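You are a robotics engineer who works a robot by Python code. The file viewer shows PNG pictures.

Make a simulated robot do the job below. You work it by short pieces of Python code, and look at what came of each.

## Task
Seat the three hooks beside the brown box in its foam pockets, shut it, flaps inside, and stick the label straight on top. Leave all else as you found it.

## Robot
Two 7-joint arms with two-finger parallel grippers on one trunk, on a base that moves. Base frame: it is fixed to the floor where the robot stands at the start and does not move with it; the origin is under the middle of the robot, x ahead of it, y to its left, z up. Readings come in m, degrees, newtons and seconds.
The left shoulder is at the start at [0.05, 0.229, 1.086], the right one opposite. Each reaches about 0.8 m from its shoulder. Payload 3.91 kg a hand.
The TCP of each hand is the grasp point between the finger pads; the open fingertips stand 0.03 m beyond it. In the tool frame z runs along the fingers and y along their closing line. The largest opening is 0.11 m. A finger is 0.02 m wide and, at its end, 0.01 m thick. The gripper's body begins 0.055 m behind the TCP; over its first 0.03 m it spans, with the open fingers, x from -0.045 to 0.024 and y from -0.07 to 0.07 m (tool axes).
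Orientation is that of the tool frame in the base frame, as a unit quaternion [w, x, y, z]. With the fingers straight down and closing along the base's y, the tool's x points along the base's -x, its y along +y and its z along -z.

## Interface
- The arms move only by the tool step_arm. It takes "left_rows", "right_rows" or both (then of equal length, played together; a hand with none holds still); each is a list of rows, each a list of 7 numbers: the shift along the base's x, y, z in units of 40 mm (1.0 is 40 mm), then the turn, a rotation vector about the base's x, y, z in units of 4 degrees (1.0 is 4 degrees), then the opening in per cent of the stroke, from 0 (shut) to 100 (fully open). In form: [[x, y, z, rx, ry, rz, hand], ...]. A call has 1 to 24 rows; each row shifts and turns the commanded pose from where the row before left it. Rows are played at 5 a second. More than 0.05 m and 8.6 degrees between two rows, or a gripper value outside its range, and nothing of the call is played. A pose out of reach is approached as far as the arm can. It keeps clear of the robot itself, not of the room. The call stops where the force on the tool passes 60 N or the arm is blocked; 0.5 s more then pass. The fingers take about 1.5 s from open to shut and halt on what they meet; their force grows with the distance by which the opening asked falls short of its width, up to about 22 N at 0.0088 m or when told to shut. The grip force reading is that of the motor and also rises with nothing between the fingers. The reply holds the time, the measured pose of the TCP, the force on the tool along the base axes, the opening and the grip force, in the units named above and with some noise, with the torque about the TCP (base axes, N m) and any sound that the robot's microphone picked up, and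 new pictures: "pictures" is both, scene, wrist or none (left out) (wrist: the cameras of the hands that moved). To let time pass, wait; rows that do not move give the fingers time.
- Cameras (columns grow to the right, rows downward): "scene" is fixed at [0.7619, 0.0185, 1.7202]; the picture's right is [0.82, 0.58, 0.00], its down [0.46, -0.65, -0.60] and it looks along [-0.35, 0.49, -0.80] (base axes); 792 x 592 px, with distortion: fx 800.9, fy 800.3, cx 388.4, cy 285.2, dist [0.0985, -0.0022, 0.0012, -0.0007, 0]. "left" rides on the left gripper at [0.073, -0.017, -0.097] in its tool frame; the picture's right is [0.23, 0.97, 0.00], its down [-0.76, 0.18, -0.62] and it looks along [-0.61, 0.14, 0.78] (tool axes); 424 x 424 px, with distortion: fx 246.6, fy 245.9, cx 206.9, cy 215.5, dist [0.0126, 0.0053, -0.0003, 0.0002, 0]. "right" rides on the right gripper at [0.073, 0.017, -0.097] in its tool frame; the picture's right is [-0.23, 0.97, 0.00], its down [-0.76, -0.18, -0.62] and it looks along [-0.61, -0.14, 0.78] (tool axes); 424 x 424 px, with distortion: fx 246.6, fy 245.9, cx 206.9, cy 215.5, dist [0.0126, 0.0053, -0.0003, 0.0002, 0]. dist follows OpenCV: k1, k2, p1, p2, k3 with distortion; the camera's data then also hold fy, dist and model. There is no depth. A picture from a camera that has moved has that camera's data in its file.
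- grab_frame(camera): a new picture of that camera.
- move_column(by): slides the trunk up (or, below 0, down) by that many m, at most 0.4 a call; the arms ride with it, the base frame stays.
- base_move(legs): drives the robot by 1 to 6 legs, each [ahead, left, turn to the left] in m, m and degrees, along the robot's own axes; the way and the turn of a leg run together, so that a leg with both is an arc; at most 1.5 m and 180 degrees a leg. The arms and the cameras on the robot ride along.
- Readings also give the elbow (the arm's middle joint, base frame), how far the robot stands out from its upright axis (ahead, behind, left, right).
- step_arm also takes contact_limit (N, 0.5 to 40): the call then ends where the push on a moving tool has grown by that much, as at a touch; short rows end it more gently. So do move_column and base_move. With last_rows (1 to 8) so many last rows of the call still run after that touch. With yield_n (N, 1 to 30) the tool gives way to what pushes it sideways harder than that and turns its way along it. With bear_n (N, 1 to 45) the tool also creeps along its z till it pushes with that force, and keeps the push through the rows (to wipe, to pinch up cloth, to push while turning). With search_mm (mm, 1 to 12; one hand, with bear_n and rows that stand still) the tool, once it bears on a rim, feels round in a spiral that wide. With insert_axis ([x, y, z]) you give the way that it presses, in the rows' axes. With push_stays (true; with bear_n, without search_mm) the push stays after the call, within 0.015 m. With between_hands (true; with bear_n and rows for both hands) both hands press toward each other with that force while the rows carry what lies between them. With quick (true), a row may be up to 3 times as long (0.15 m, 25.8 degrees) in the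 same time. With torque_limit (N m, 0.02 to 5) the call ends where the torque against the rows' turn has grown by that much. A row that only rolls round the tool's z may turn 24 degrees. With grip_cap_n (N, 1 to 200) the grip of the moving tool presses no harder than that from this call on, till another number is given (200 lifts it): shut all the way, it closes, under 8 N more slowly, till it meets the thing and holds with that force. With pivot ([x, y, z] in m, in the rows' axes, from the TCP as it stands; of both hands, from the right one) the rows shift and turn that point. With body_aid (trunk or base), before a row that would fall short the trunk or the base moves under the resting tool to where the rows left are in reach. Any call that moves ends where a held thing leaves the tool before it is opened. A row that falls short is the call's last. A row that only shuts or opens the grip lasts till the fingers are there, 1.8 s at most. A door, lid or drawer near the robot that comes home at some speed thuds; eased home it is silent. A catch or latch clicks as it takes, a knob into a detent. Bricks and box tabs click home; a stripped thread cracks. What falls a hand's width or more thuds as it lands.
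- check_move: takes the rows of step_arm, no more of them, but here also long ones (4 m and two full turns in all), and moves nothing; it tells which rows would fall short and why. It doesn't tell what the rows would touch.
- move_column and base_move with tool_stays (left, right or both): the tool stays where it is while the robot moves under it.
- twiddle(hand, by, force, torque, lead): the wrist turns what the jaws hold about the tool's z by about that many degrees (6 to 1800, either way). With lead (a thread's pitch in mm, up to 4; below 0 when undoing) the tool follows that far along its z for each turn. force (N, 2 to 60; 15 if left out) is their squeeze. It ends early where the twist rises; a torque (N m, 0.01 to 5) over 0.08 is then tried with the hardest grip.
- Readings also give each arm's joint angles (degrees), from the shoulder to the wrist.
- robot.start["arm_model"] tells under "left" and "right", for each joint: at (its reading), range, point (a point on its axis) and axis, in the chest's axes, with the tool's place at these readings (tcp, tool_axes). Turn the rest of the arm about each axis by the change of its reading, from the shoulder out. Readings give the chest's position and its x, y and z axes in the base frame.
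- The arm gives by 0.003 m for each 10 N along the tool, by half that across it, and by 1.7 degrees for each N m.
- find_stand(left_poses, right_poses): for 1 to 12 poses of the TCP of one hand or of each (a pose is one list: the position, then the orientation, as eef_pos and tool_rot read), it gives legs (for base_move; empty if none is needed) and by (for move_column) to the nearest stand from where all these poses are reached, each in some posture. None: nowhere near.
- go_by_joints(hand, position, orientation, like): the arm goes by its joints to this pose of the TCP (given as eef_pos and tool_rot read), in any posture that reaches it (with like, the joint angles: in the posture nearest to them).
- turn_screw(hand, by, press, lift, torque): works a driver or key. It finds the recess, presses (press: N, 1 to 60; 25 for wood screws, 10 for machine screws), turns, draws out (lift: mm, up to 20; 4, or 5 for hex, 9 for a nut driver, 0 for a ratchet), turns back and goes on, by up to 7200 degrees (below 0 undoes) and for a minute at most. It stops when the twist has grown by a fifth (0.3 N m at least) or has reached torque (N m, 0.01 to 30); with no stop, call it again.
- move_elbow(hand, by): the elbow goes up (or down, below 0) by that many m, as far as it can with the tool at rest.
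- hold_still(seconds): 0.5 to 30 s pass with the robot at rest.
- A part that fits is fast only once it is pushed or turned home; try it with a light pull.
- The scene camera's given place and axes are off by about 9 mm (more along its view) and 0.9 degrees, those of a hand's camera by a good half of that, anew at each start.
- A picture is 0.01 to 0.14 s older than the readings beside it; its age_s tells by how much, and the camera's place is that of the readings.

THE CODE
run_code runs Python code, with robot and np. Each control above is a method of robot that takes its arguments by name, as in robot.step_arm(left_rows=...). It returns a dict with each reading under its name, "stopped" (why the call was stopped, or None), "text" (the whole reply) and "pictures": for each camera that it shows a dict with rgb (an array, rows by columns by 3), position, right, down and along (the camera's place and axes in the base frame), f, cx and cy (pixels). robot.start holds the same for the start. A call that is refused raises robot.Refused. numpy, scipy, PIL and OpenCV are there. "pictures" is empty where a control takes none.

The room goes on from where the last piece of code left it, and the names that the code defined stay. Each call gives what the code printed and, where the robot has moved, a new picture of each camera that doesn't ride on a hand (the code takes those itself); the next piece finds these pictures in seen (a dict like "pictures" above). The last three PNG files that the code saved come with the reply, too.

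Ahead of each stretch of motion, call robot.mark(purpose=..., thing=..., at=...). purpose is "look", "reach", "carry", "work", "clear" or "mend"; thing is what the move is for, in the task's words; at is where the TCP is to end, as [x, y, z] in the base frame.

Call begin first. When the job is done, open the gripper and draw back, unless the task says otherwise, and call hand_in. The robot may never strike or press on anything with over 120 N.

Request:
begin()

```text
The code runs in /workdir/runs/start0.
time: 0.0
left_eef_pos: [0.1975, 0.6696, 0.9719]
left_tool_rot: [0.0, 0.0, 1.0, 0.0]
left_contact_force: [0.2, 0.1, 0.0]
left_wrist_torque: [0.04, -0.03, 0.0]
left_gripper_width: 0.1098
left_finger_force: 0.0
left_joint angles: [57.5, 118.7, -63.3, 86.8, 105.1, -88.4, -28.5]
left_elbow: [-0.058, 0.5091, 1.1625]
right_eef_pos: [0.4804, 0.0111, 1.0202]
right_tool_rot: [0.0, 0.001, 1.0, 0.0]
right_contact_force: [0.0, 0.8, -0.8]
right_wrist_torque: [0.05, 0.02, -0.02]
right_gripper_width: 0.1101
right_finger_force: 0.1
right_joint angles: [88.2, 4.5, -63.2, 75.1, 80.7, -115.2, 68.2]
right_elbow: [0.3607, -0.2341, 1.0862]
trunk travel left (down, up): [-0.306, 0.197]
robot x, y, heading: [0.0004, -0.0002, -0.0]
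stands out: [0.525, 0.295, 0.74, 0.304]
chest position: [0.0004, -0.001, 1.0865]
chest axes: [[1.0, 0.0, 0.0], [0.0, 1.0, 0.0], [0.0, 0.0, 1.0]]
at 0 s; pictures: scene
```

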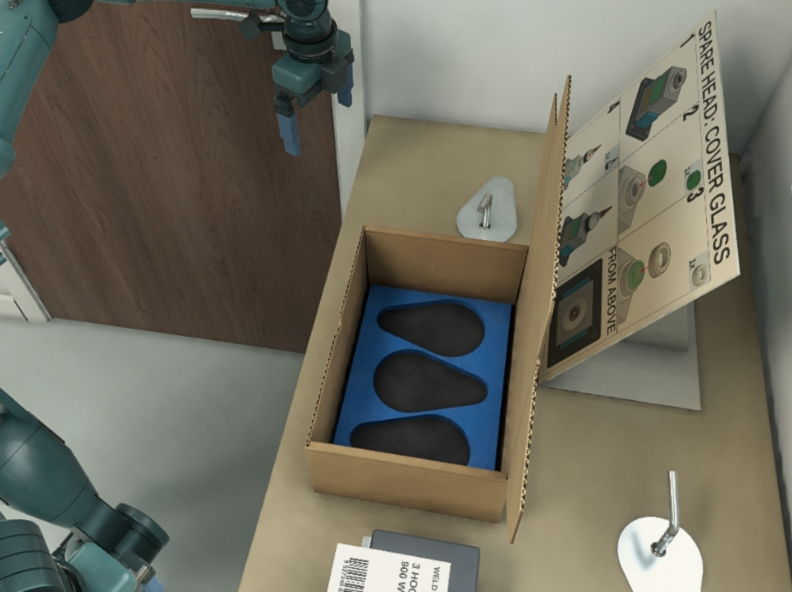

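```python
from PIL import Image
import cv2, json
print(robot.start.keys())
for k,v in robot.start.items():
    if k not in('pictures','text'): print(k,v)
def save(p,name,scale=1):
    im=Image.fromarray(np.asarray(p['rgb']).astype(np.uint8))
    if scale!=1: im=im.resize((int(im.width*scale),int(im.height*scale)),Image.LANCZOS)
    im.save(name)
for c in ['left','right','scene']:
    r=robot.grab_frame(camera=c)
    p=r['pictures'][c]
    print(c,{k:v for k,v in p.items() if k!='rgb'})
    save(p,c+'0.png',2)
    globals()['p0_'+c]=p
```

```text
dict_keys(['stopped', 'text', 'time', 'left_eef_pos', 'left_tool_rot', 'left_contact_force', 'left_wrist_torque', 'left_gripper_width', 'left_finger_force', 'left_joint angles', 'left_elbow', 'right_eef_pos', 'right_tool_rot', 'right_contact_force', 'right_wrist_torque', 'right_gripper_width', 'right_finger_force', 'right_joint angles', 'right_elbow', 'trunk travel left (down, up)', 'robot x, y, heading', 'stands out', 'chest position', 'chest axes', 'pictures', 'arm_model'])
stopped None
time 0.0
left_eef_pos [0.1975, 0.6696, 0.9719]
left_tool_rot [0.0, 0.0, 1.0, 0.0]
left_contact_force [0.2, 0.1, 0.0]
left_wrist_torque [0.04, -0.03, 0.0]
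left_gripper_width 0.1098
left_finger_force 0.0
left_joint angles [57.5, 118.7, -63.3, 86.8, 105.1, -88.4, -28.5]
left_elbow [-0.058, 0.5091, 1.1625]
right_eef_pos [0.4804, 0.0111, 1.0202]
right_tool_rot [0.0, 0.001, 1.0, 0.0]
right_contact_force [0.0, 0.8, -0.8]
right_wrist_torque [0.05, 0.02, -0.02]
right_gripper_width 0.1101
right_finger_force 0.1
right_joint angles [88.2, 4.5, -63.2, 75.1, 80.7, -115.2, 68.2]
right_elbow [0.3607, -0.2341, 1.0862]
trunk travel left (down, up) [-0.306, 0.197]
robot x, y, heading [0.0004, -0.0002, -0.0]
stands out [0.525, 0.295, 0.74, 0.304]
chest position [0.0004, -0.001, 1.0865]
chest axes [[1.0, 0.0, 0.0], [0.0, 1.0, 0.0], [0.0, 0.0, 1.0]]
arm_model {'left': {'at': [57.52, 118.73, -63.29, 86.79, 105.05, -88.45, -28.55], 'range': [[-66.0, 170.0], [-23.0, 147.0], [-147.0, 147.0], [2.0, 144.0], [-164.0, 164.0], [-115.0, 115.0], [-172.0, 172.0]], 'point': [[0.05, 0.1646, 0.0], [0.05, 0.229, 0.0], [0.0123, 0.3106, 0.024], [-0.0577, 0.5094, 0.0792], [0.0175, 0.5723, 0.0818], [0.1966, 0.6698, 0.0763], [0.1966, 0.6698, 0.0213]], 'axis': [[0.0, -1.0, 0.0], [0.5369, 0.0, 0.8436], [0.4055, -0.8769, -0.2581], [-0.1472, 0.216, -0.9652], [-0.878, -0.4778, 0.0269], [0.478, -0.8784, -0.0004], [0.0, -0.0004, 1.0]], 'slides': [False, False, False, False, False, False, False], 'tcp': [0.1966, 0.6699, -0.1137], 'tool_axes': [[-1.0, -0.0001, 0.0], [-0.0001, 1.0, 0.0004], [0.0, 0.0004, -1.0]]}, 'right': {'at': [88.21, 4.46, -63.2, 75.1, 80.75, -115.16, 68.15], 'range': [[-66.0, 170.0], [-23.0, 147.0], [-147.0, 147.0], [2.0, 144.0], [-164.0, 164.0], [-115.0, 115.0], [-172.0, 172.0]], 'point': [[0.05, -0.1646, 0.0], [0.05, -0.229, 0.0], [0.1427, -0.2362, -0.0029], [0.3606, -0.2353, -0.0007], [0.4117, -0.1607, 0.0372], [0.4805, 0.0106, 0.124], [0.4805, 0.0106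, 0.069]], 'axis': [[0.0, -1.0, 0.0], [-0.0312, 0.0, -0.9995], [0.9965, -0.0777, -0.0311], [-0.0072, -0.4494, 0.8933], [0.3368, 0.84, 0.4253], [0.9281, -0.3722, 0.0002], [0.0002, 0.0001, -1.0]], 'slides': [False, False, False, False, False, False, False], 'tcp': [0.4805, 0.0106, -0.066], 'tool_axes': [[-1.0, 0.0001, -0.0002], [0.0001, 1.0, 0.0001], [0.0002, 0.0001, -1.0]]}}
left {'position': array([0.1231, 0.6536, 1.0699]), 'right': array([-0.2268,  0.9739, -0.0014]), 'down': array([0.7612, 0.1782, 0.6236]), 'along': array([ 0.6076,  0.1404, -0.7818]), 'f': 246.6, 'cx': 206.9, 'cy': 215.5, 'fy': 245.9, 'dist': array([ 0.0126,  0.0053, -0.0003,  0.0002,  0.    ]), 'model': 'radial', 'age_s': 0.112}
right {'position': array([0.407 , 0.0277, 1.1175]), 'right': array([ 2.270e-01,  9.739e-01, -7.000e-04]), 'down': array([ 0.7616, -0.1771,  0.6234]), 'along': array([ 0.607 , -0.142 , -0.7819]), 'f': 246.6, 'cx': 206.9, 'cy': 215.5, 'fy': 245.9, 'dist': array([ 0.0126,  0.0053, -0.0003,  0.0002,  0.    ]), 'model': 'radial', 'age_s': 0.092}
scene {'position': array([0.7619, 0.0185, 1.7202]), 'right': array([0.8167, 0.577 , 0.    ]), 'down': array([ 0.4608, -0.6523, -0.6018]), 'along': array([-0.3473,  0.4915, -0.7986]), 'f': 800.9, 'cx': 388.4, 'cy': 285.2, 'fy': 800.3, 'dist': array([ 0.0985, -0.0022,  0.0012, -0.0007,  0.    ]), 'model': 'radial', 'age_s': 0.114}
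at 0 s; pictures: left0.png, right0.png, scene0.png
```

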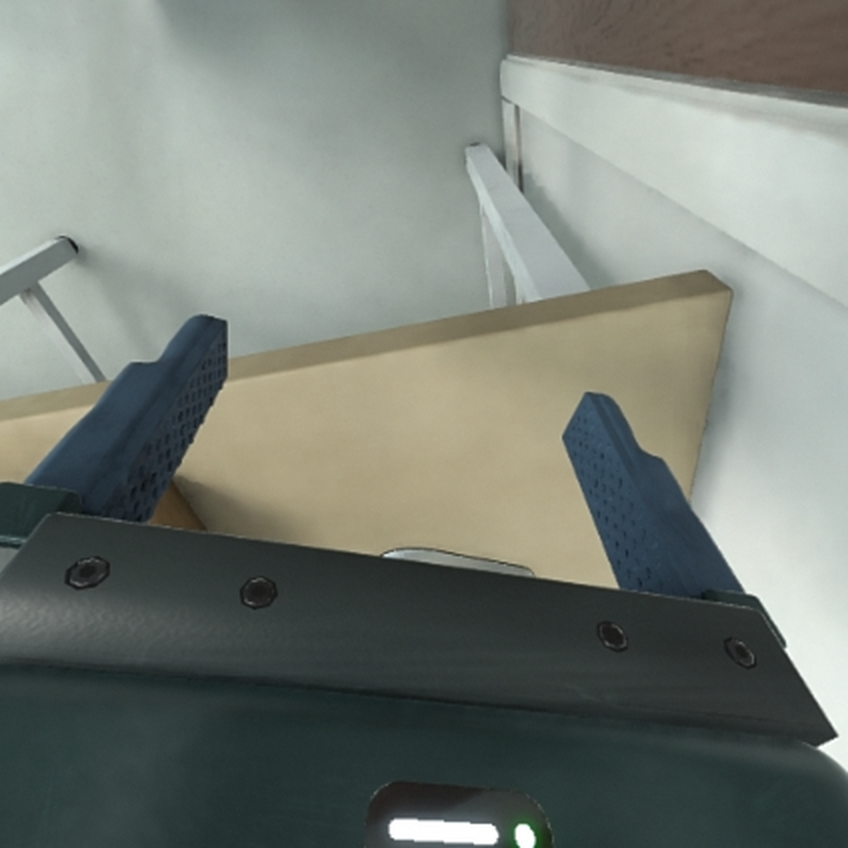

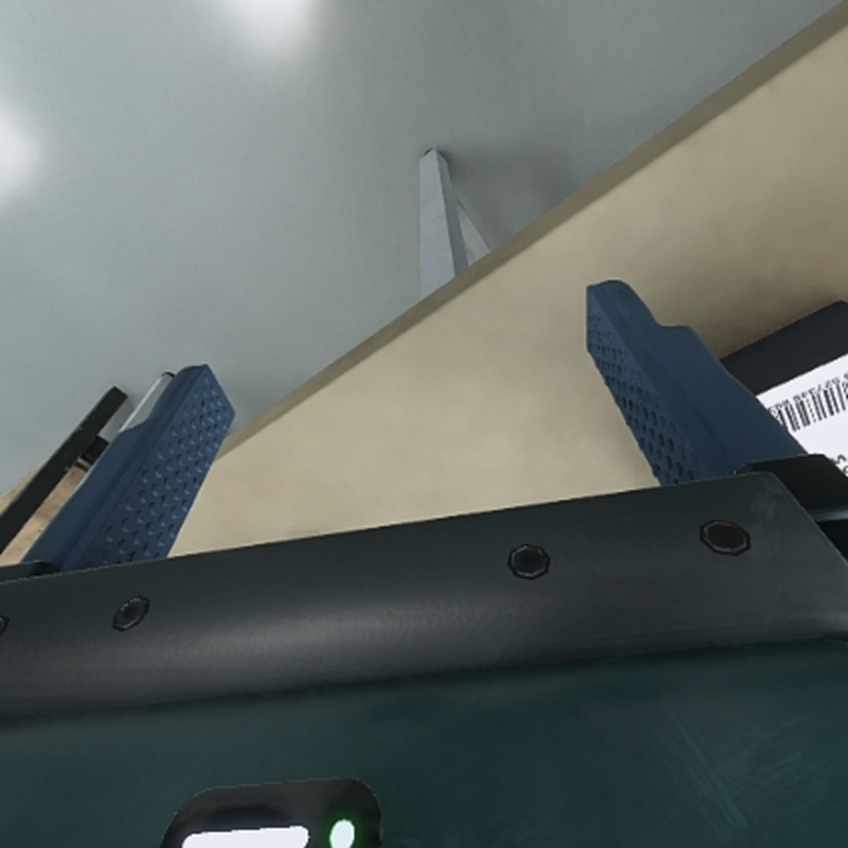

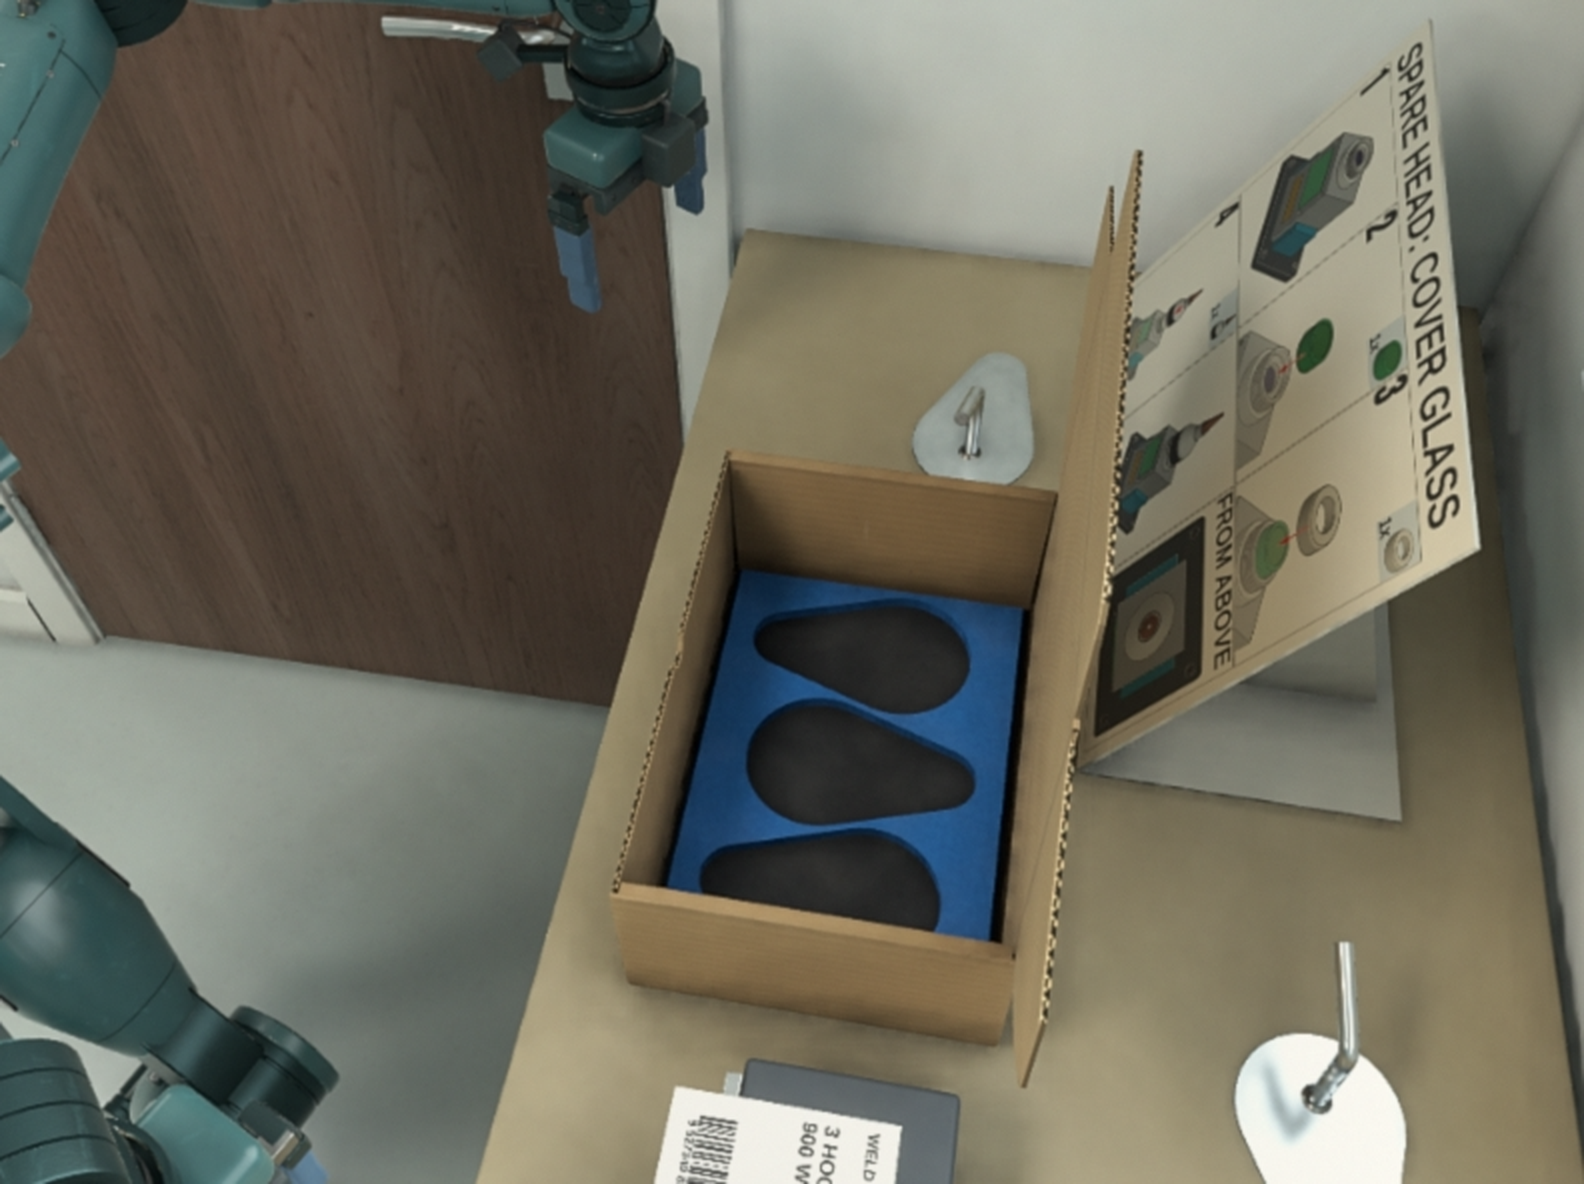

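```python
from scipy.spatial.transform import Rotation as Rot
from scipy.optimize import least_squares
np.set_printoptions(precision=4,suppress=True,linewidth=160)
def Kmat(p): return np.array([[p['f'],0,p['cx']],[0,p['fy'],p['cy']],[0,0,1.]])
def Rcam(p): return np.array([p['right'],p['down'],p['along']],float)
def ray(p,uv):
    x=cv2.undistortPoints(np.array(uv,float).reshape(-1,1,2),Kmat(p),np.array(p['dist'],float)).reshape(-1,2)
    d=np.c_[x,np.ones(len(x))]@Rcam(p)
    d/=np.linalg.norm(d,axis=1)[:,None]
    return d if np.ndim(uv)>1 else d[0]
def onz(p,uv,z):
    d=ray(p,uv);o=np.array(p['position'],float)
    t=(z-o[2])/d[...,2]
    return o+d*t[...,None]
def proj(p,X):
    X=np.array(X,float);Xc=(X.reshape(-1,3)-p['position'])@Rcam(p).T
    uv,_=cv2.projectPoints(Xc,np.zeros(3),np.zeros(3),Kmat(p),np.array(p['dist'],float))
    uv=uv.reshape(-1,2)
    return uv if X.ndim>1 else uv[0]
def tri(*obs):
    A=np.zeros((3,3));b=np.zeros(3)
    L=[]
    for p,uv in obs:
        d=ray(p,uv);o=np.array(p['position']);M=np.eye(3)-np.outer(d,d);A+=M;b+=M@o;L.append((M,o))
    X=np.linalg.solve(A,b)
    return X,[round(float(np.linalg.norm(M@(X-o))),4) for M,o in L]
def crop(p,box,name,scale=4,grid=None,gamma=1.0):
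    from PIL import ImageDraw
    a=np.asarray(p['rgb'] if isinstance(p,dict) else p).astype(float)
    if gamma!=1: a=255*(a/255)**gamma
    im=Image.fromarray(a.astype(np.uint8)).crop(box)
    im=im.resize((int(im.width*scale),int(im.height*scale)),Image.BICUBIC)
    if grid:
        d=ImageDraw.Draw(im)
        for x in range((box[0]//grid+1)*grid,box[2],grid):
            X=(x-box[0]+.5)*scale; d.line([(X,0),(X,8)],fill=(255,0,0)); d.text((X+2,8),str(x),fill=(255,0,0))
            for y in range((box[1]//grid+1)*grid,box[3],grid):
                Y=(y-box[1]+.5)*scale; d.point([(X,Y),(X+1,Y),(X-1,Y),(X,Y+1),(X,Y-1)],fill=(255,0,0))
        for y in range((box[1]//grid+1)*grid,box[3],grid):
            Y=(y-box[1]+.5)*scale; d.line([(0,Y),(8,Y)],fill=(255,0,0)); d.text((10,Y-4),str(y),fill=(255,0,0))
    im.save(name)
S=p0_scene
print('table corner',tri((S,(373.5,115)),(p0_left,(365.5,145))))
# averaged scene
def avg(cam,n=8):
    ps=[robot.grab_frame(camera=cam)['pictures'][cam] for i in range(n)]
    p=dict(ps[-1]); p['rgb']=np.mean([q['rgb'].astype(float) for q in ps],0)
    for k in ['position','right','down','along']: p[k]=np.mean([q[k] for q in ps],0)
    return p
S=avg('scene')
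crop(S,(290,200,570,560),'a.png',4,20)
crop(S,(440,50,620,270),'b.png',6,20)
crop(S,(580,440,740,592),'c.png',6,20)
```

```text
table corner (array([0.1759, 0.8063, 0.8651]), [0.0008, 0.0008])
at 0 s; pictures: a.png, b.png, c.png
```

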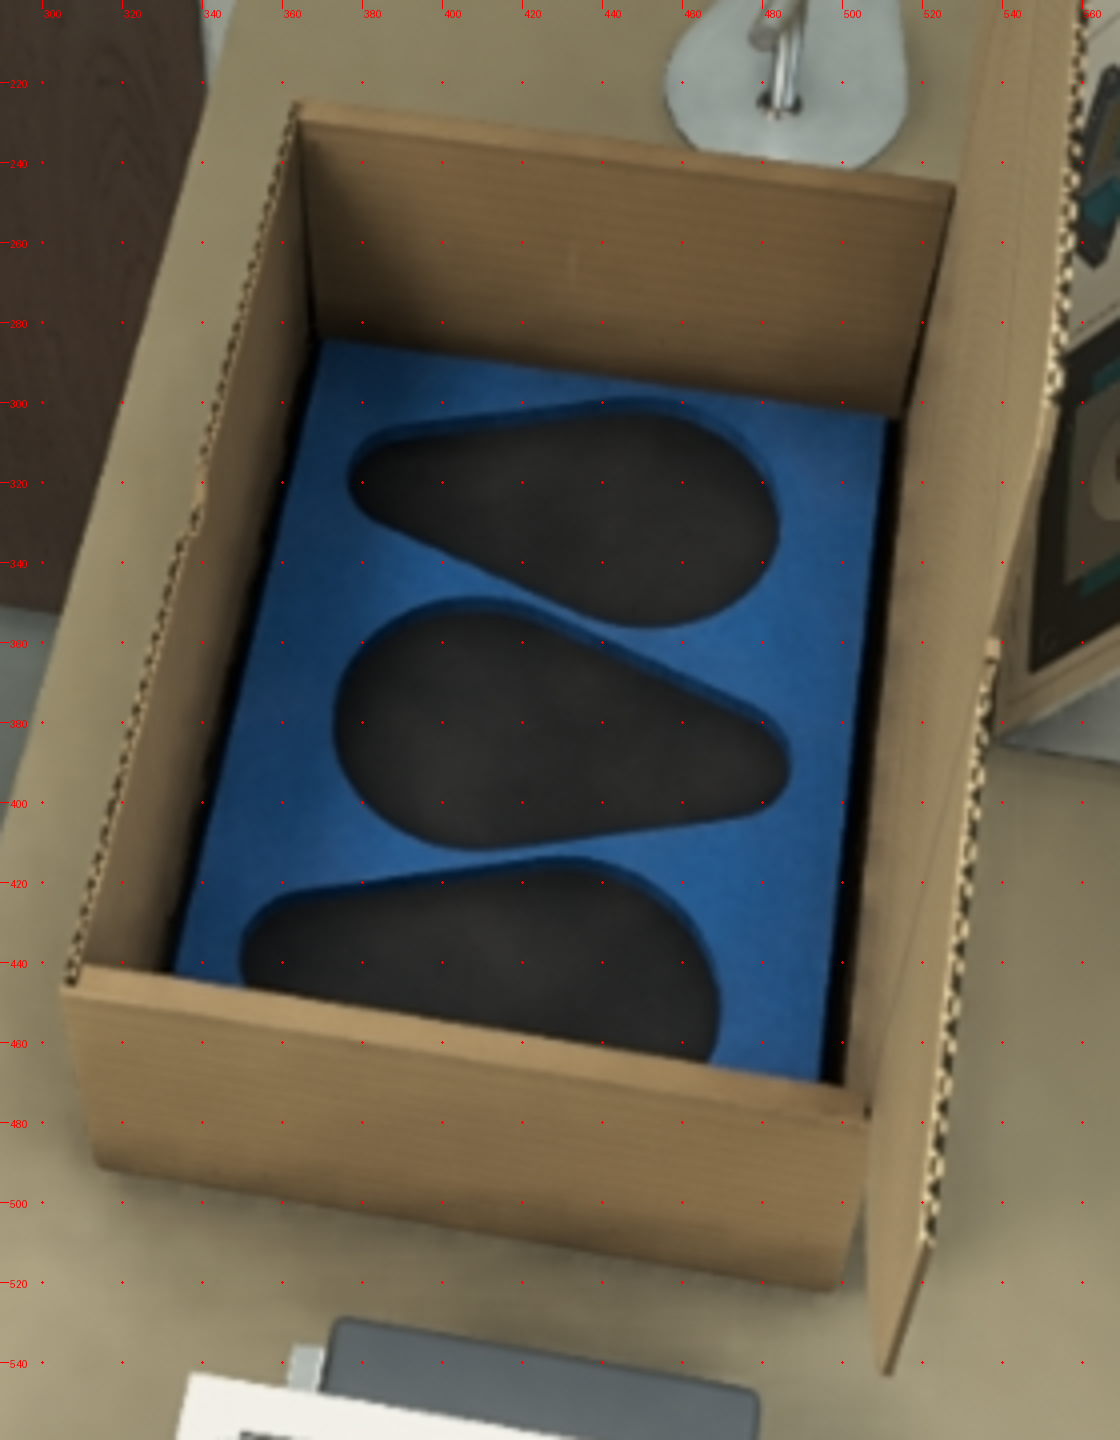

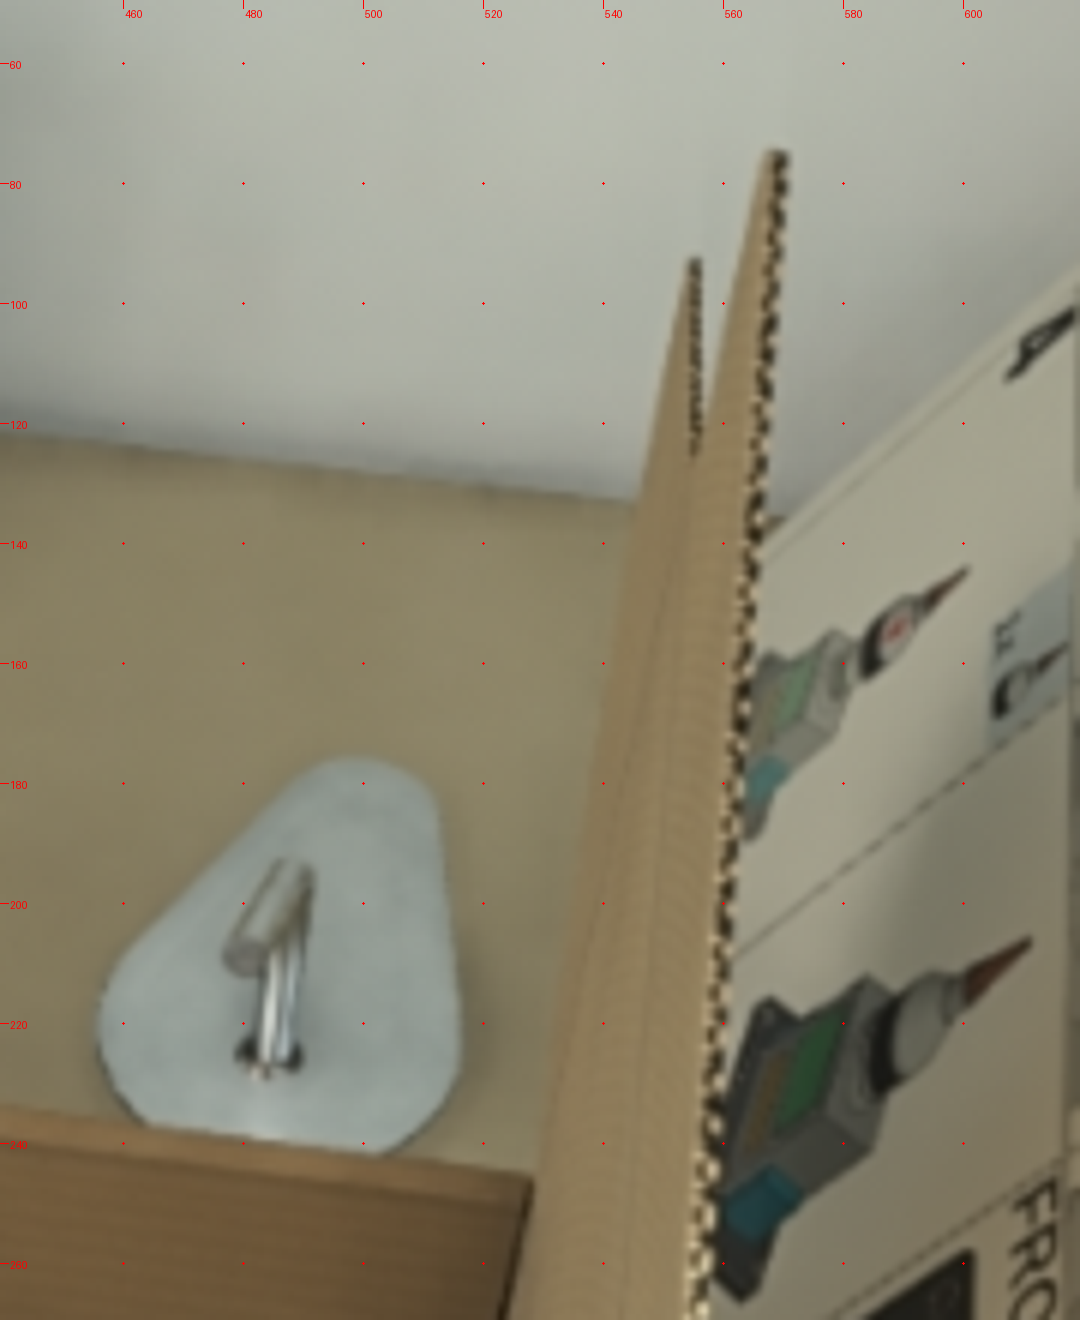

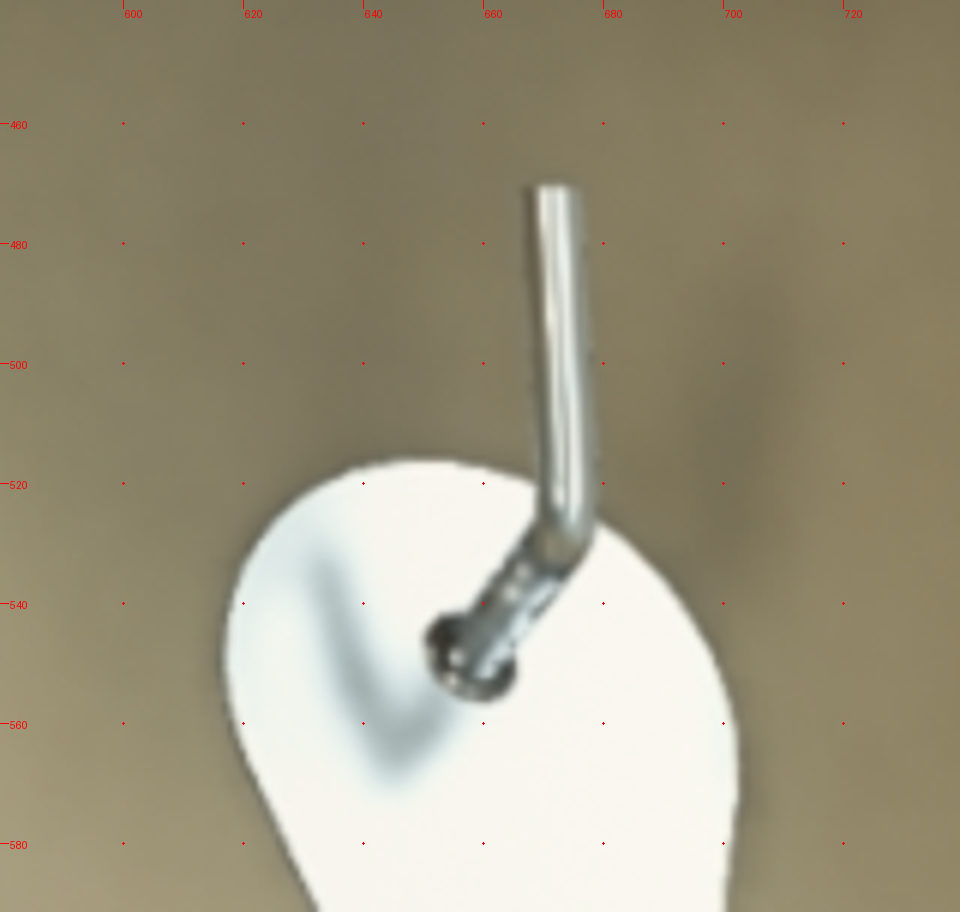

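```python
ZT=0.865
for n,uv in dict(tc=(373.5,115),te=(239,591),tb=(739,153),tb2=(790,585),boxFR_b=(313.5,490.5),boxBR_b=(497.5,522),h1=(484,225),h2=(658,549),stand1=(700.5,409),stand2=(541,386),lab=(337,542.5),lab2=(451,563),d1=(373,528.5),d2=(479,546.5)).items():
    print(n,onz(S,uv,ZT))
# table edge from right cam
for z in (0.84,0.85,0.865,0.88):
    print(z,onz(p0_right,[(120,218),(423,18)],z),onz(p0_left,[(10,212),(365.5,145)],z),onz(S,[(239,591),(373.5,115)],z))
for z in (0.94,0.95,0.96,0.97,0.98):
    print(z,onz(S,[(305.3,445.5),(506,479),(527.5,245),(363,224.5)],z).round(4).tolist())
def ortho(p,z,xr,yr,res=0.001):
    xs=np.arange(xr[1],xr[0],-res);ys=np.arange(yr[1],yr[0],-res)
    X,Y=np.meshgrid(xs,ys,indexing='ij')
    P=np.stack([X,Y,np.full_like(X,z)],-1).reshape(-1,3)
    Xc=(P-p['position'])@Rcam(p).T
    x=Xc[:,0]/Xc[:,2];y=Xc[:,1]/Xc[:,2];r2=x*x+y*y;k1,k2,p1,p2,k3=p['dist']
    f=1+k1*r2+k2*r2*r2
    u=p['f']*(x*f+2*p1*x*y+p2*(r2+2*x*x))+p['cx'];v=p['fy']*(y*f+p1*(r2+2*y*y)+2*p2*x*y)+p['cy']
    u[Xc[:,2]<=0.01]=-10
    return cv2.remap(np.asarray(p['rgb']).astype(np.float32),u.reshape(X.shape).astype(np.float32),v.reshape(X.shape).astype(np.float32),cv2.INTER_CUBIC).clip(0,255).astype(np.uint8)
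Image.fromarray(ortho(S,ZT,(0,1.1),(-0.1,1.1))).save('a.png')
crop(S,(250,0,380,170),'b.png',6,10)
crop(S,(60,480,200,592),'c.png',6,10)
```

```text
tc [0.1756 0.8074 0.865 ]
te [0.4914 0.1364 0.865 ]
tb [0.6749 1.0496 0.865 ]
tb2 [0.9426 0.4691 0.865 ]
boxFR_b [0.4871 0.263  0.865 ]
boxBR_b [0.6721 0.3505 0.865 ]
h1 [0.4389 0.7101 0.865 ]
h2 [0.8228 0.4246 0.865 ]
stand1 [0.7964 0.6081 0.865 ]
stand2 [0.6301 0.5265 0.865 ]
lab [0.5436 0.2324 0.865 ]
lab2 [0.6544 0.2846 0.865 ]
d1 [0.5663 0.2666 0.865 ]
d2 [0.6694 0.3163 0.865 ]
0.84 [[ 0.5984 -0.1464  0.84  ]
 [ 0.4519  0.2085  0.84  ]] [[0.3492 0.4694 0.84  ]
 [0.1821 0.8239 0.84  ]] [[0.4835 0.1398 0.84  ]
 [0.1585 0.8304 0.84  ]]
0.85 [[ 0.5915 -0.1402  0.85  ]
 [ 0.4503  0.2019  0.85  ]] [[0.3394 0.4774 0.85  ]
 [0.1796 0.8165 0.85  ]] [[0.4867 0.1385 0.85  ]
 [0.1654 0.8212 0.85  ]]
0.865 [[ 0.5812 -0.1307  0.865 ]
 [ 0.4478  0.1922  0.865 ]] [[0.3246 0.4894 0.865 ]
 [0.1757 0.8054 0.865 ]] [[0.4914 0.1364 0.865 ]
 [0.1756 0.8074 0.865 ]]
0.88 [[ 0.5709 -0.1213  0.88  ]
 [ 0.4454  0.1824  0.88  ]] [[0.3099 0.5015 0.88  ]
 [0.1719 0.7943 0.88  ]] [[0.4961 0.1343 0.88  ]
 [0.1859 0.7935 0.88  ]]
0.94 [[0.4733, 0.2751, 0.94], [0.6646, 0.3651, 0.94], [0.5295, 0.6522, 0.94], [0.339, 0.5601, 0.94]]
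0.95 [[0.477, 0.2718, 0.95], [0.6658, 0.3606, 0.95], [0.5324, 0.6441, 0.95], [0.3444, 0.5531, 0.95]]
0.96 [[0.4807, 0.2685, 0.96], [0.6671, 0.3562, 0.96], [0.5354, 0.636, 0.96], [0.3499, 0.5462, 0.96]]
0.97 [[0.4844, 0.2653, 0.97], [0.6683, 0.3518, 0.97], [0.5384, 0.6278, 0.97], [0.3553, 0.5392, 0.97]]
0.98 [[0.4881, 0.262, 0.98], [0.6696, 0.3473, 0.98], [0.5414, 0.6197, 0.98], [0.3607, 0.5323, 0.98]]
at 0 s; pictures: a.png, b.png, c.png
```

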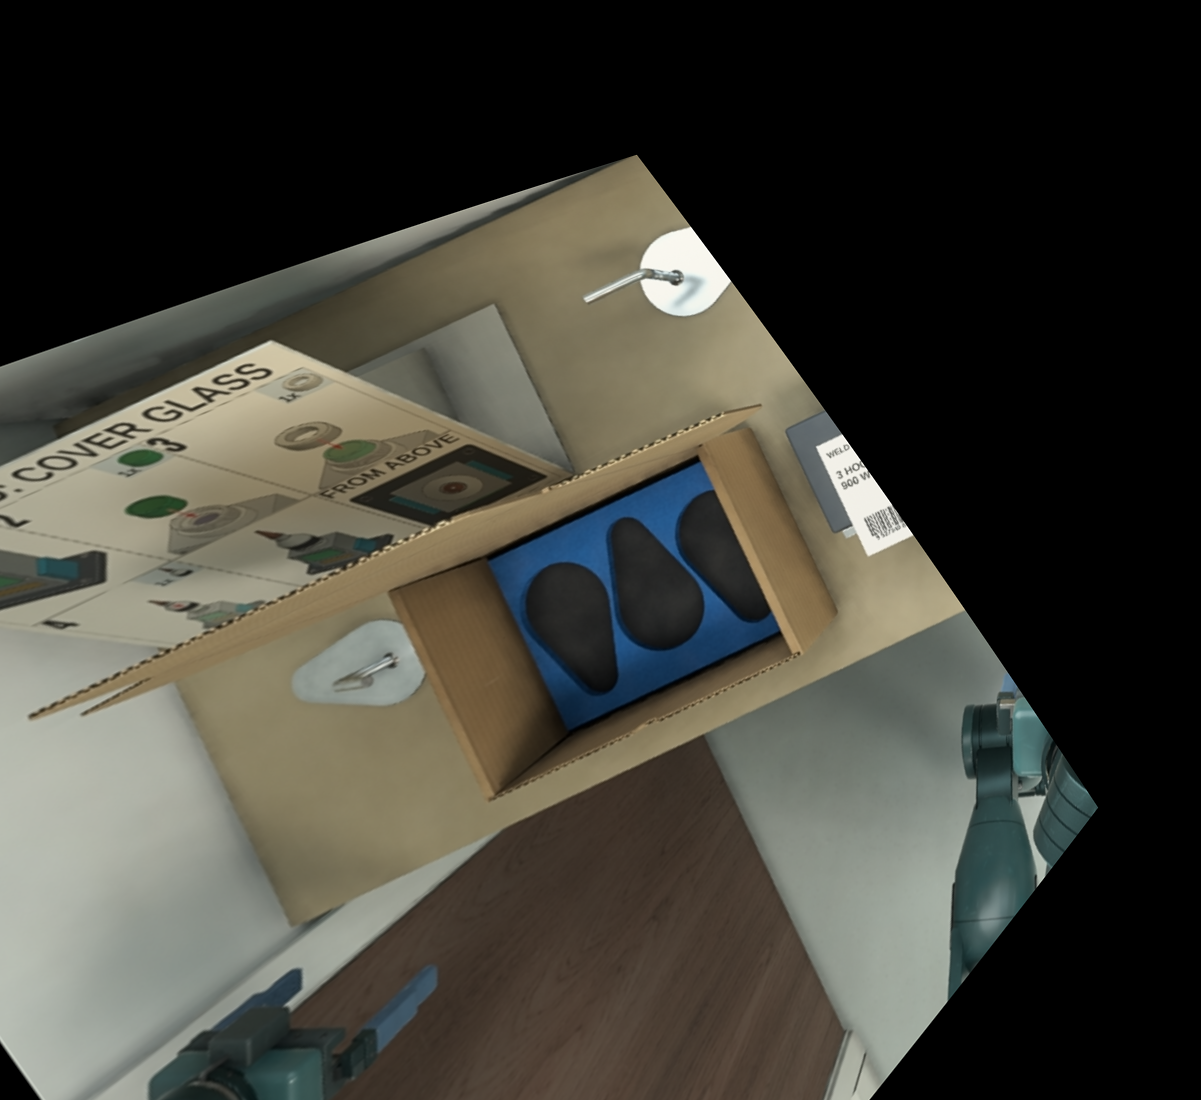

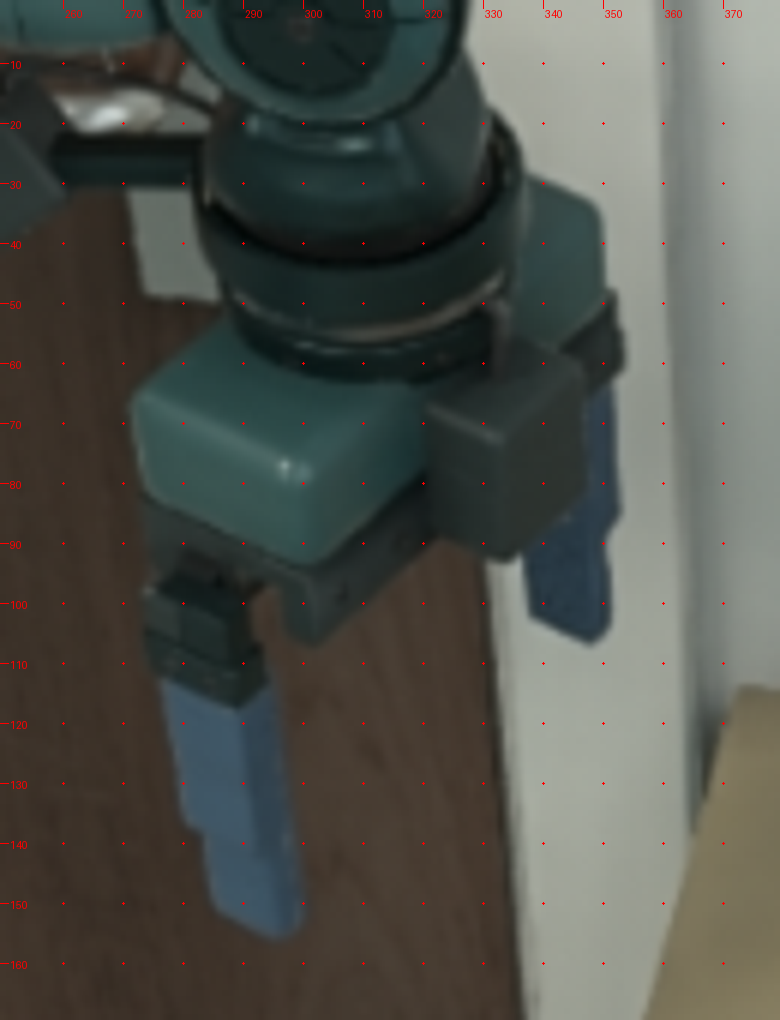

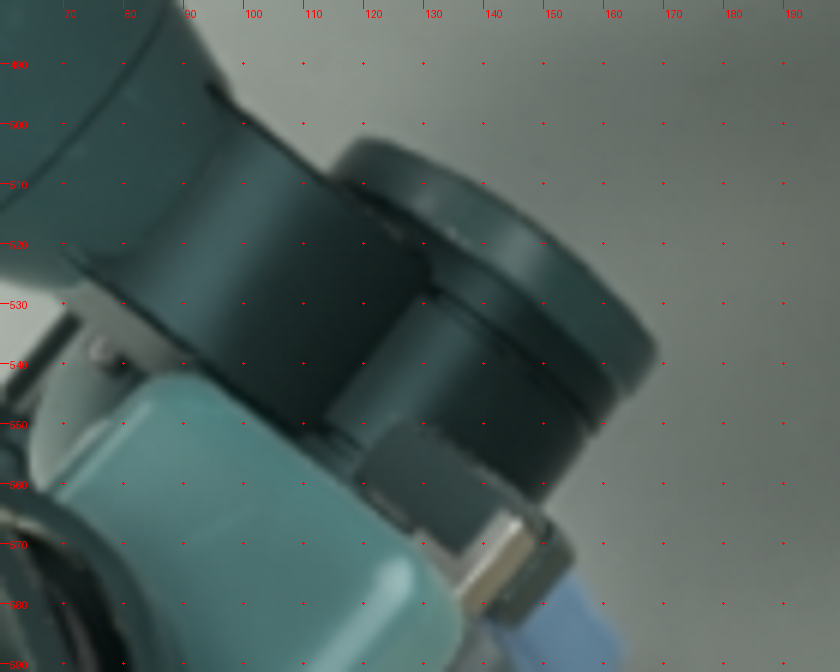

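```python
L0=avg('left');R0=avg('right')
from PIL import ImageDraw
def q2R(q): return Rot.from_quat([q[1],q[2],q[3],q[0]]).as_matrix()
def R2q(R):
    q=Rot.from_matrix(R).as_quat(); return [float(q[3]),float(q[0]),float(q[1]),float(q[2])]
def overlay(p,name,segs=(),pts=(),scale=3,box=None,gamma=1,grid=None):
    a=np.asarray(p['rgb']); 
    if box is None: box=(0,0,a.shape[1],a.shape[0])
    crop(p,box,name,scale,grid,gamma)
    im=Image.open(name);d=ImageDraw.Draw(im)
    f=lambda X:[tuple(x) for x in (proj(p,np.array(X).reshape(-1,3))-box[:2]+.5)*scale]
    for s in segs:
        s=np.array(s); 
        ss=np.concatenate([np.linspace(s[i],s[i+1],6) for i in range(len(s)-1)])
        ss=ss[(ss-p['position'])@p['along']>0.02]
        if len(ss)>1: d.line(f(ss),fill=(0,255,0))
    for P in pts:
        x,y=f(P)[0]; d.ellipse([x-3,y-3,x+3,y+3],outline=(255,0,255))
    im.save(name)
def fingersegs(pos,R,w):
    out=[]
    for s in (1,-1):
        out.append([pos+R@np.array(v) for v in [(-.01,s*w/2,-.03),(-.01,s*w/2,.03),(.01,s*w/2,.03),(.01,s*w/2,-.03)]])
        out.append([pos+R@np.array(v) for v in [(-.01,s*w/2,.03),(-.01,s*(w/2+.01),.03),(.01,s*(w/2+.01),.03),(.01,s*w/2,.03)]])
    return out
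st=robot.start
fl=fingersegs(np.array(st['left_eef_pos']),q2R(st['left_tool_rot']),.11);fr=fingersegs(np.array(st['right_eef_pos']),q2R(st['right_tool_rot']),.11)
overlay(L0,'a.png',fl,grid=20,box=(0,0,424,330));overlay(R0,'b.png',fr,grid=20,box=(0,0,424,330));overlay(S,'c.png',fl,box=(250,0,400,170),scale=6,grid=10)
print(ray(S,(168,538)),[onz(S,(168,538),z) for z in (0.2,0.4,0.5,0.6,.7)])
```

```text
[-0.3931  0.1232 -0.9112] [array([0.106, 0.224, 0.2  ]), array([0.1923, 0.197 , 0.4   ]), array([0.2354, 0.1835, 0.5   ]), array([0.2786, 0.17  , 0.6   ]), array([0.3217, 0.1564, 0.7   ])]
at 0 s; pictures: a.png, b.png, c.png
```

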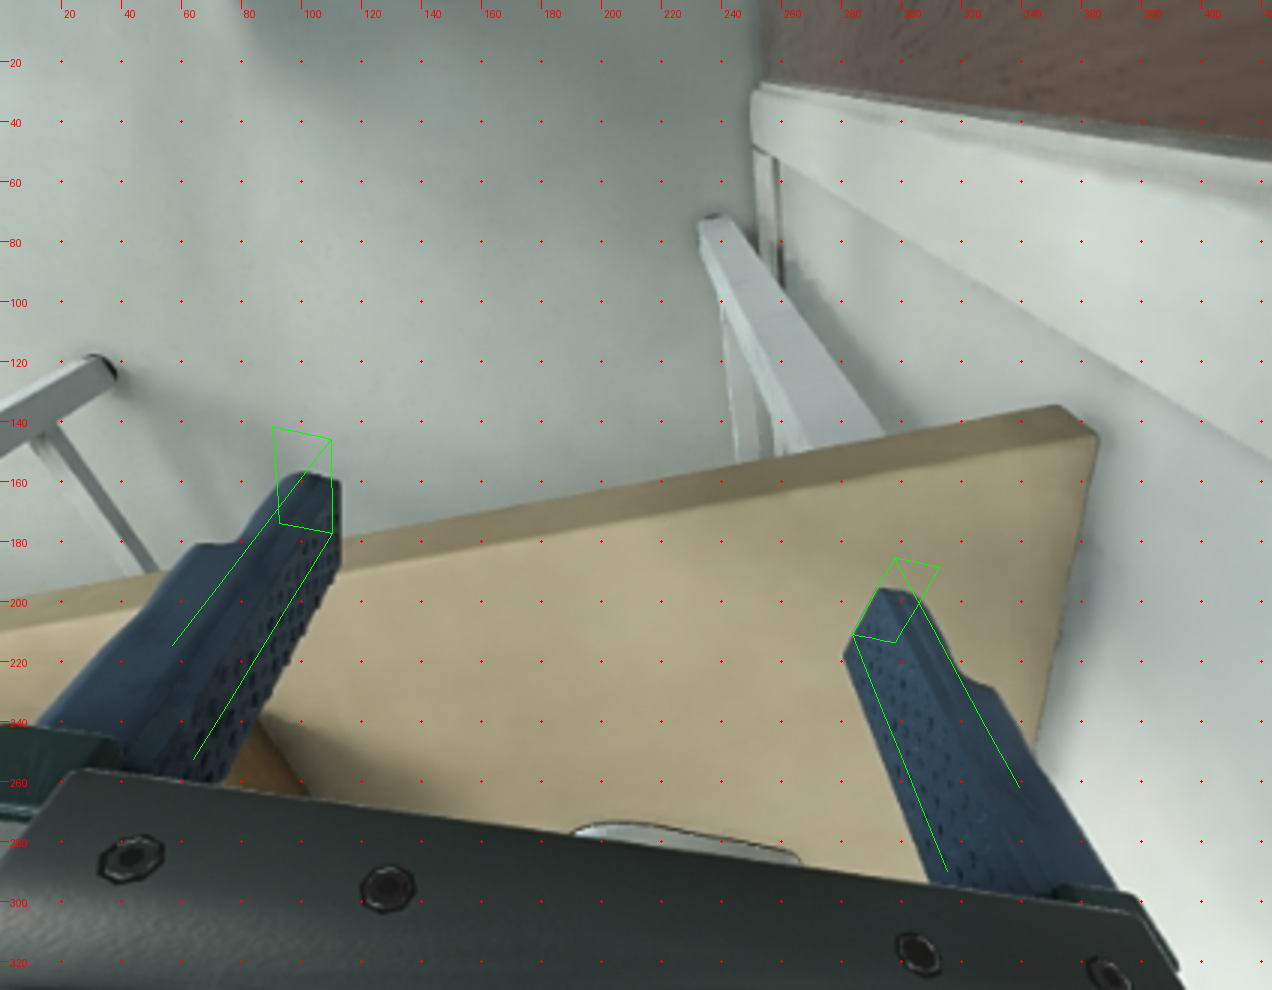

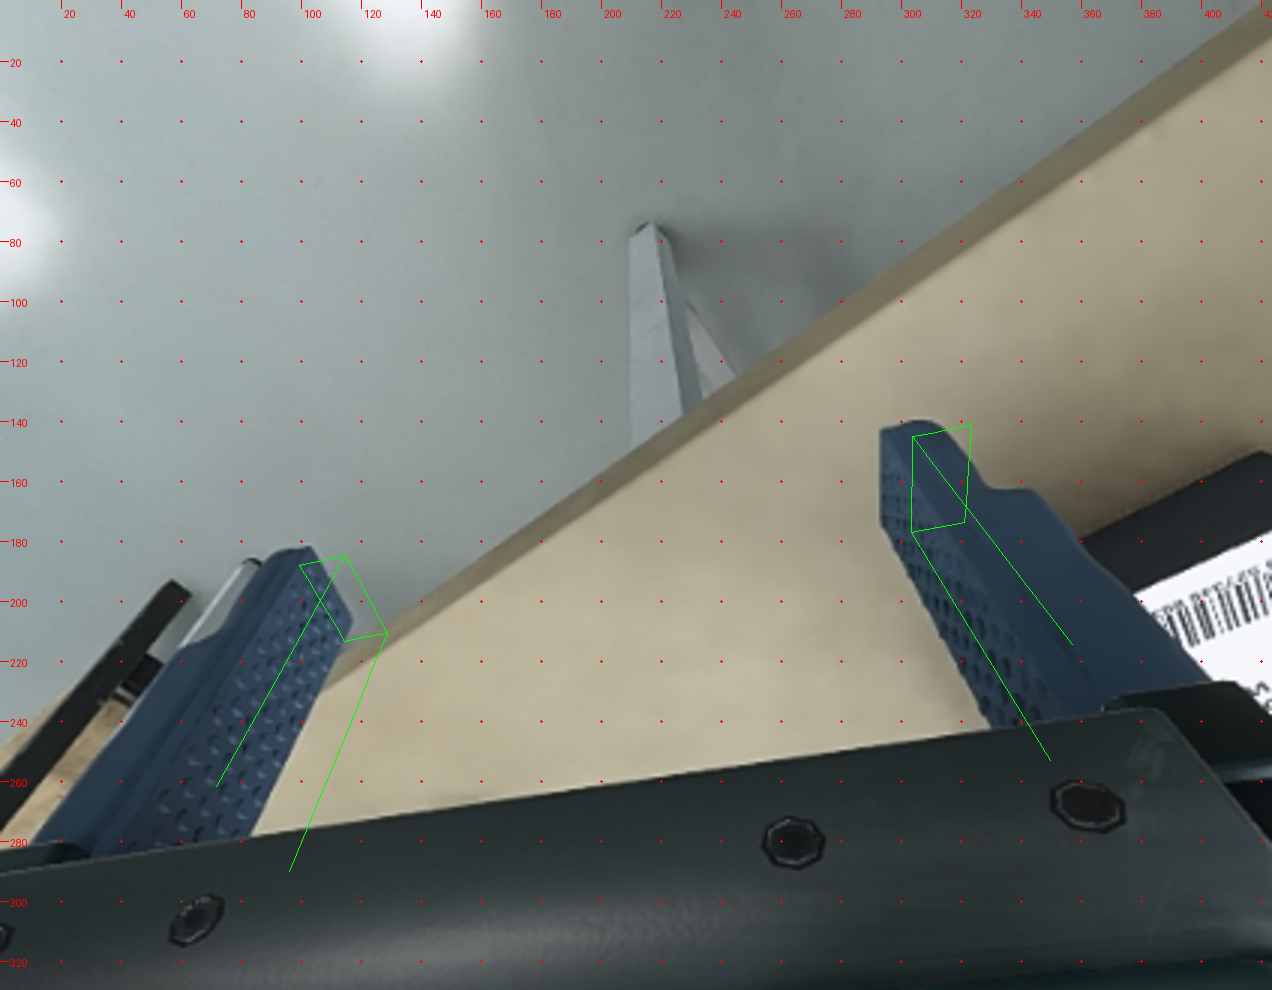

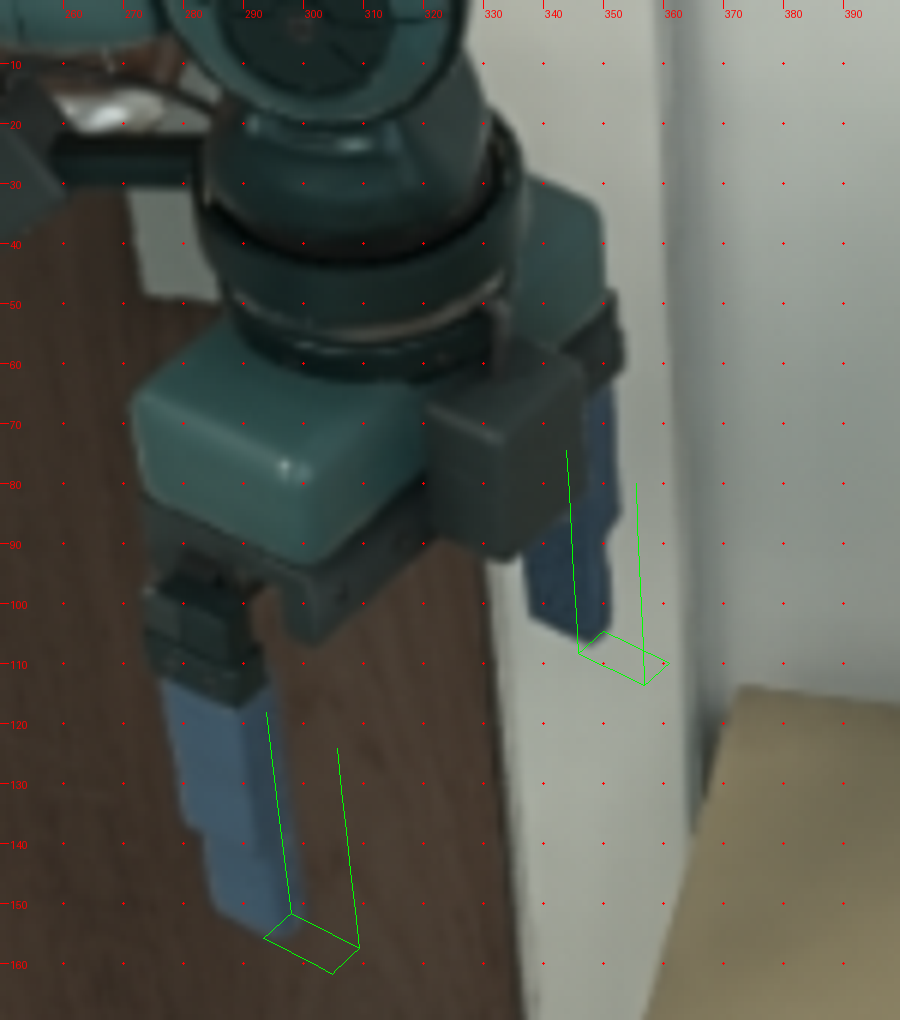

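```python
AM=robot.start['arm_model']
def fk(hand,q,full=False):
    m=AM[hand];R=np.eye(3);t=np.zeros(3);pts=[]
    for i in range(7):
        a=np.array(m['axis'][i]);a=a/np.linalg.norm(a);p=np.array(m['point'][i])
        pts.append(R@p+t)
        Ri=Rot.from_rotvec(a*np.radians(q[i]-m['at'][i])).as_matrix()
        t=t+R@(p-Ri@p);R=R@Ri
    P=R@np.array(m['tcp'])+t;RR=R@np.array(m['tool_axes']).T
    return (P,RR,pts) if full else (P,RR)
for h in AM:
    pts=np.array(AM[h]['point'])
    print(h,np.linalg.norm(pts[3]-pts[1]),np.linalg.norm(pts[5]-pts[3]))
    print(fk(h,[0,0,0,2,0,0,0],True))
TH=np.radians(25.2)
def tf(P):
    P=np.array(P,float);c,s=np.cos(TH),np.sin(TH)
    return P@np.array([[c,-s,0],[s,c,0],[0,0,1]])
def bf(P):
    P=np.array(P,float);c,s=np.cos(TH),np.sin(TH)
    return P@np.array([[c,-s,0],[s,c,0],[0,0,1]]).T
def onplane(p,uv,P0,n):
    d=ray(p,uv);o=np.array(p['position'],float)
    t=((np.array(P0)-o)@n)/(d@n)
    return o+d*np.asarray(t)[...,None]
# hook shape
def res(x):
    h,l,dz=x[:3];r=[]
    for k,(b,be,tp) in enumerate([((484.3,225),(488.5,196),(480.5,208.5)),((658,549),(674,527),(672,470.5))]):
        X,Y,a=x[3+3*k:6+3*k]
        P=np.array([[X,Y,ZT+.005],[X,Y,ZT+h],[X+l*np.cos(a),Y+l*np.sin(a),ZT+h+dz]])
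        r+=list((proj(S,P)-np.array([b,be,tp])).ravel())
    return r
o=least_squares(res,[.06,.04,.02,.44,.71,-1.2,.82,.42,2.0]);print(o.x,np.degrees(o.x[[5,8]])-25.2,np.round(o.fun,1))
print('handle',[tf(onplane(S,[(192,12),(275,18)],bf([0,v,0]),bf([0,1,0]))) for v in (.6,.62)])
print('sign',tf(onplane(S,[(739,273),(541,384)],bf([0,.21,0]),bf([0,1,0]))))
print('wall floor',tf(onz(S,[(52,320),(304,353)],0)))
a=ortho(S,ZT+.02,(.35,.70),(.25,.65),.0004);Image.fromarray(a).save('a.png')
a=np.concatenate([ortho(S,ZT+.004,(.36,.52),(.65,.83),.0003),ortho(S,ZT+.004,(.74,.90),(.33,.51),.0003)],1);Image.fromarray(a).save('b.png')
```

```text
left 0.31063819790875685 0.30067434210454336
(array([ 0.0671,  0.229 , -0.8004]), array([[-0.9994,  0.    ,  0.035 ],
       [ 0.    ,  1.    , -0.    ],
       [-0.035 , -0.    , -0.9994]]), [array([0.05  , 0.1646, 0.    ]), array([0.05 , 0.229, 0.   ]), array([ 0.05 ,  0.229, -0.093]), array([ 0.07 ,  0.229, -0.31 ]), array([ 0.0533,  0.229 , -0.4066]), array([ 0.0605,  0.229 , -0.6105]), array([ 0.0624,  0.229 , -0.6655])])
right 0.3106646745286628 0.300654136841654
(array([ 0.0672, -0.229 , -0.8004]), array([[-0.9994, -0.0001,  0.0349],
       [-0.0001,  1.    ,  0.0001],
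       [-0.0349,  0.0001, -0.9994]]), [array([ 0.05  , -0.1646,  0.    ]), array([ 0.05 , -0.229,  0.   ]), array([ 0.05 , -0.229, -0.093]), array([ 0.07  , -0.2289, -0.31  ]), array([ 0.0534, -0.2289, -0.4067]), array([ 0.0606, -0.229 , -0.6105]), array([ 0.0625, -0.229 , -0.6655])])
[ 0.0653  0.0485  0.0246  0.4414  0.7057 -1.2964  0.8223  0.4227  2.1368] [-99.476   97.2321] [-0.1  0.3  0.1 -0.3  0.  -0.   0.  -0.5 -0.   0.5  0.   0. ]
handle [array([[0.2637, 0.6   , 1.0559],
       [0.3808, 0.6   , 1.0623]]), array([[0.2542, 0.62  , 1.0413],
       [0.3738, 0.62  , 1.0478]])]
sign [[0.9385 0.21   1.1188]
 [0.7939 0.21   0.8666]]
wall floor [[-0.3575  0.7092  0.    ]
 [ 0.2989  0.7207  0.    ]]
at 0 s; pictures: a.png, b.png
```

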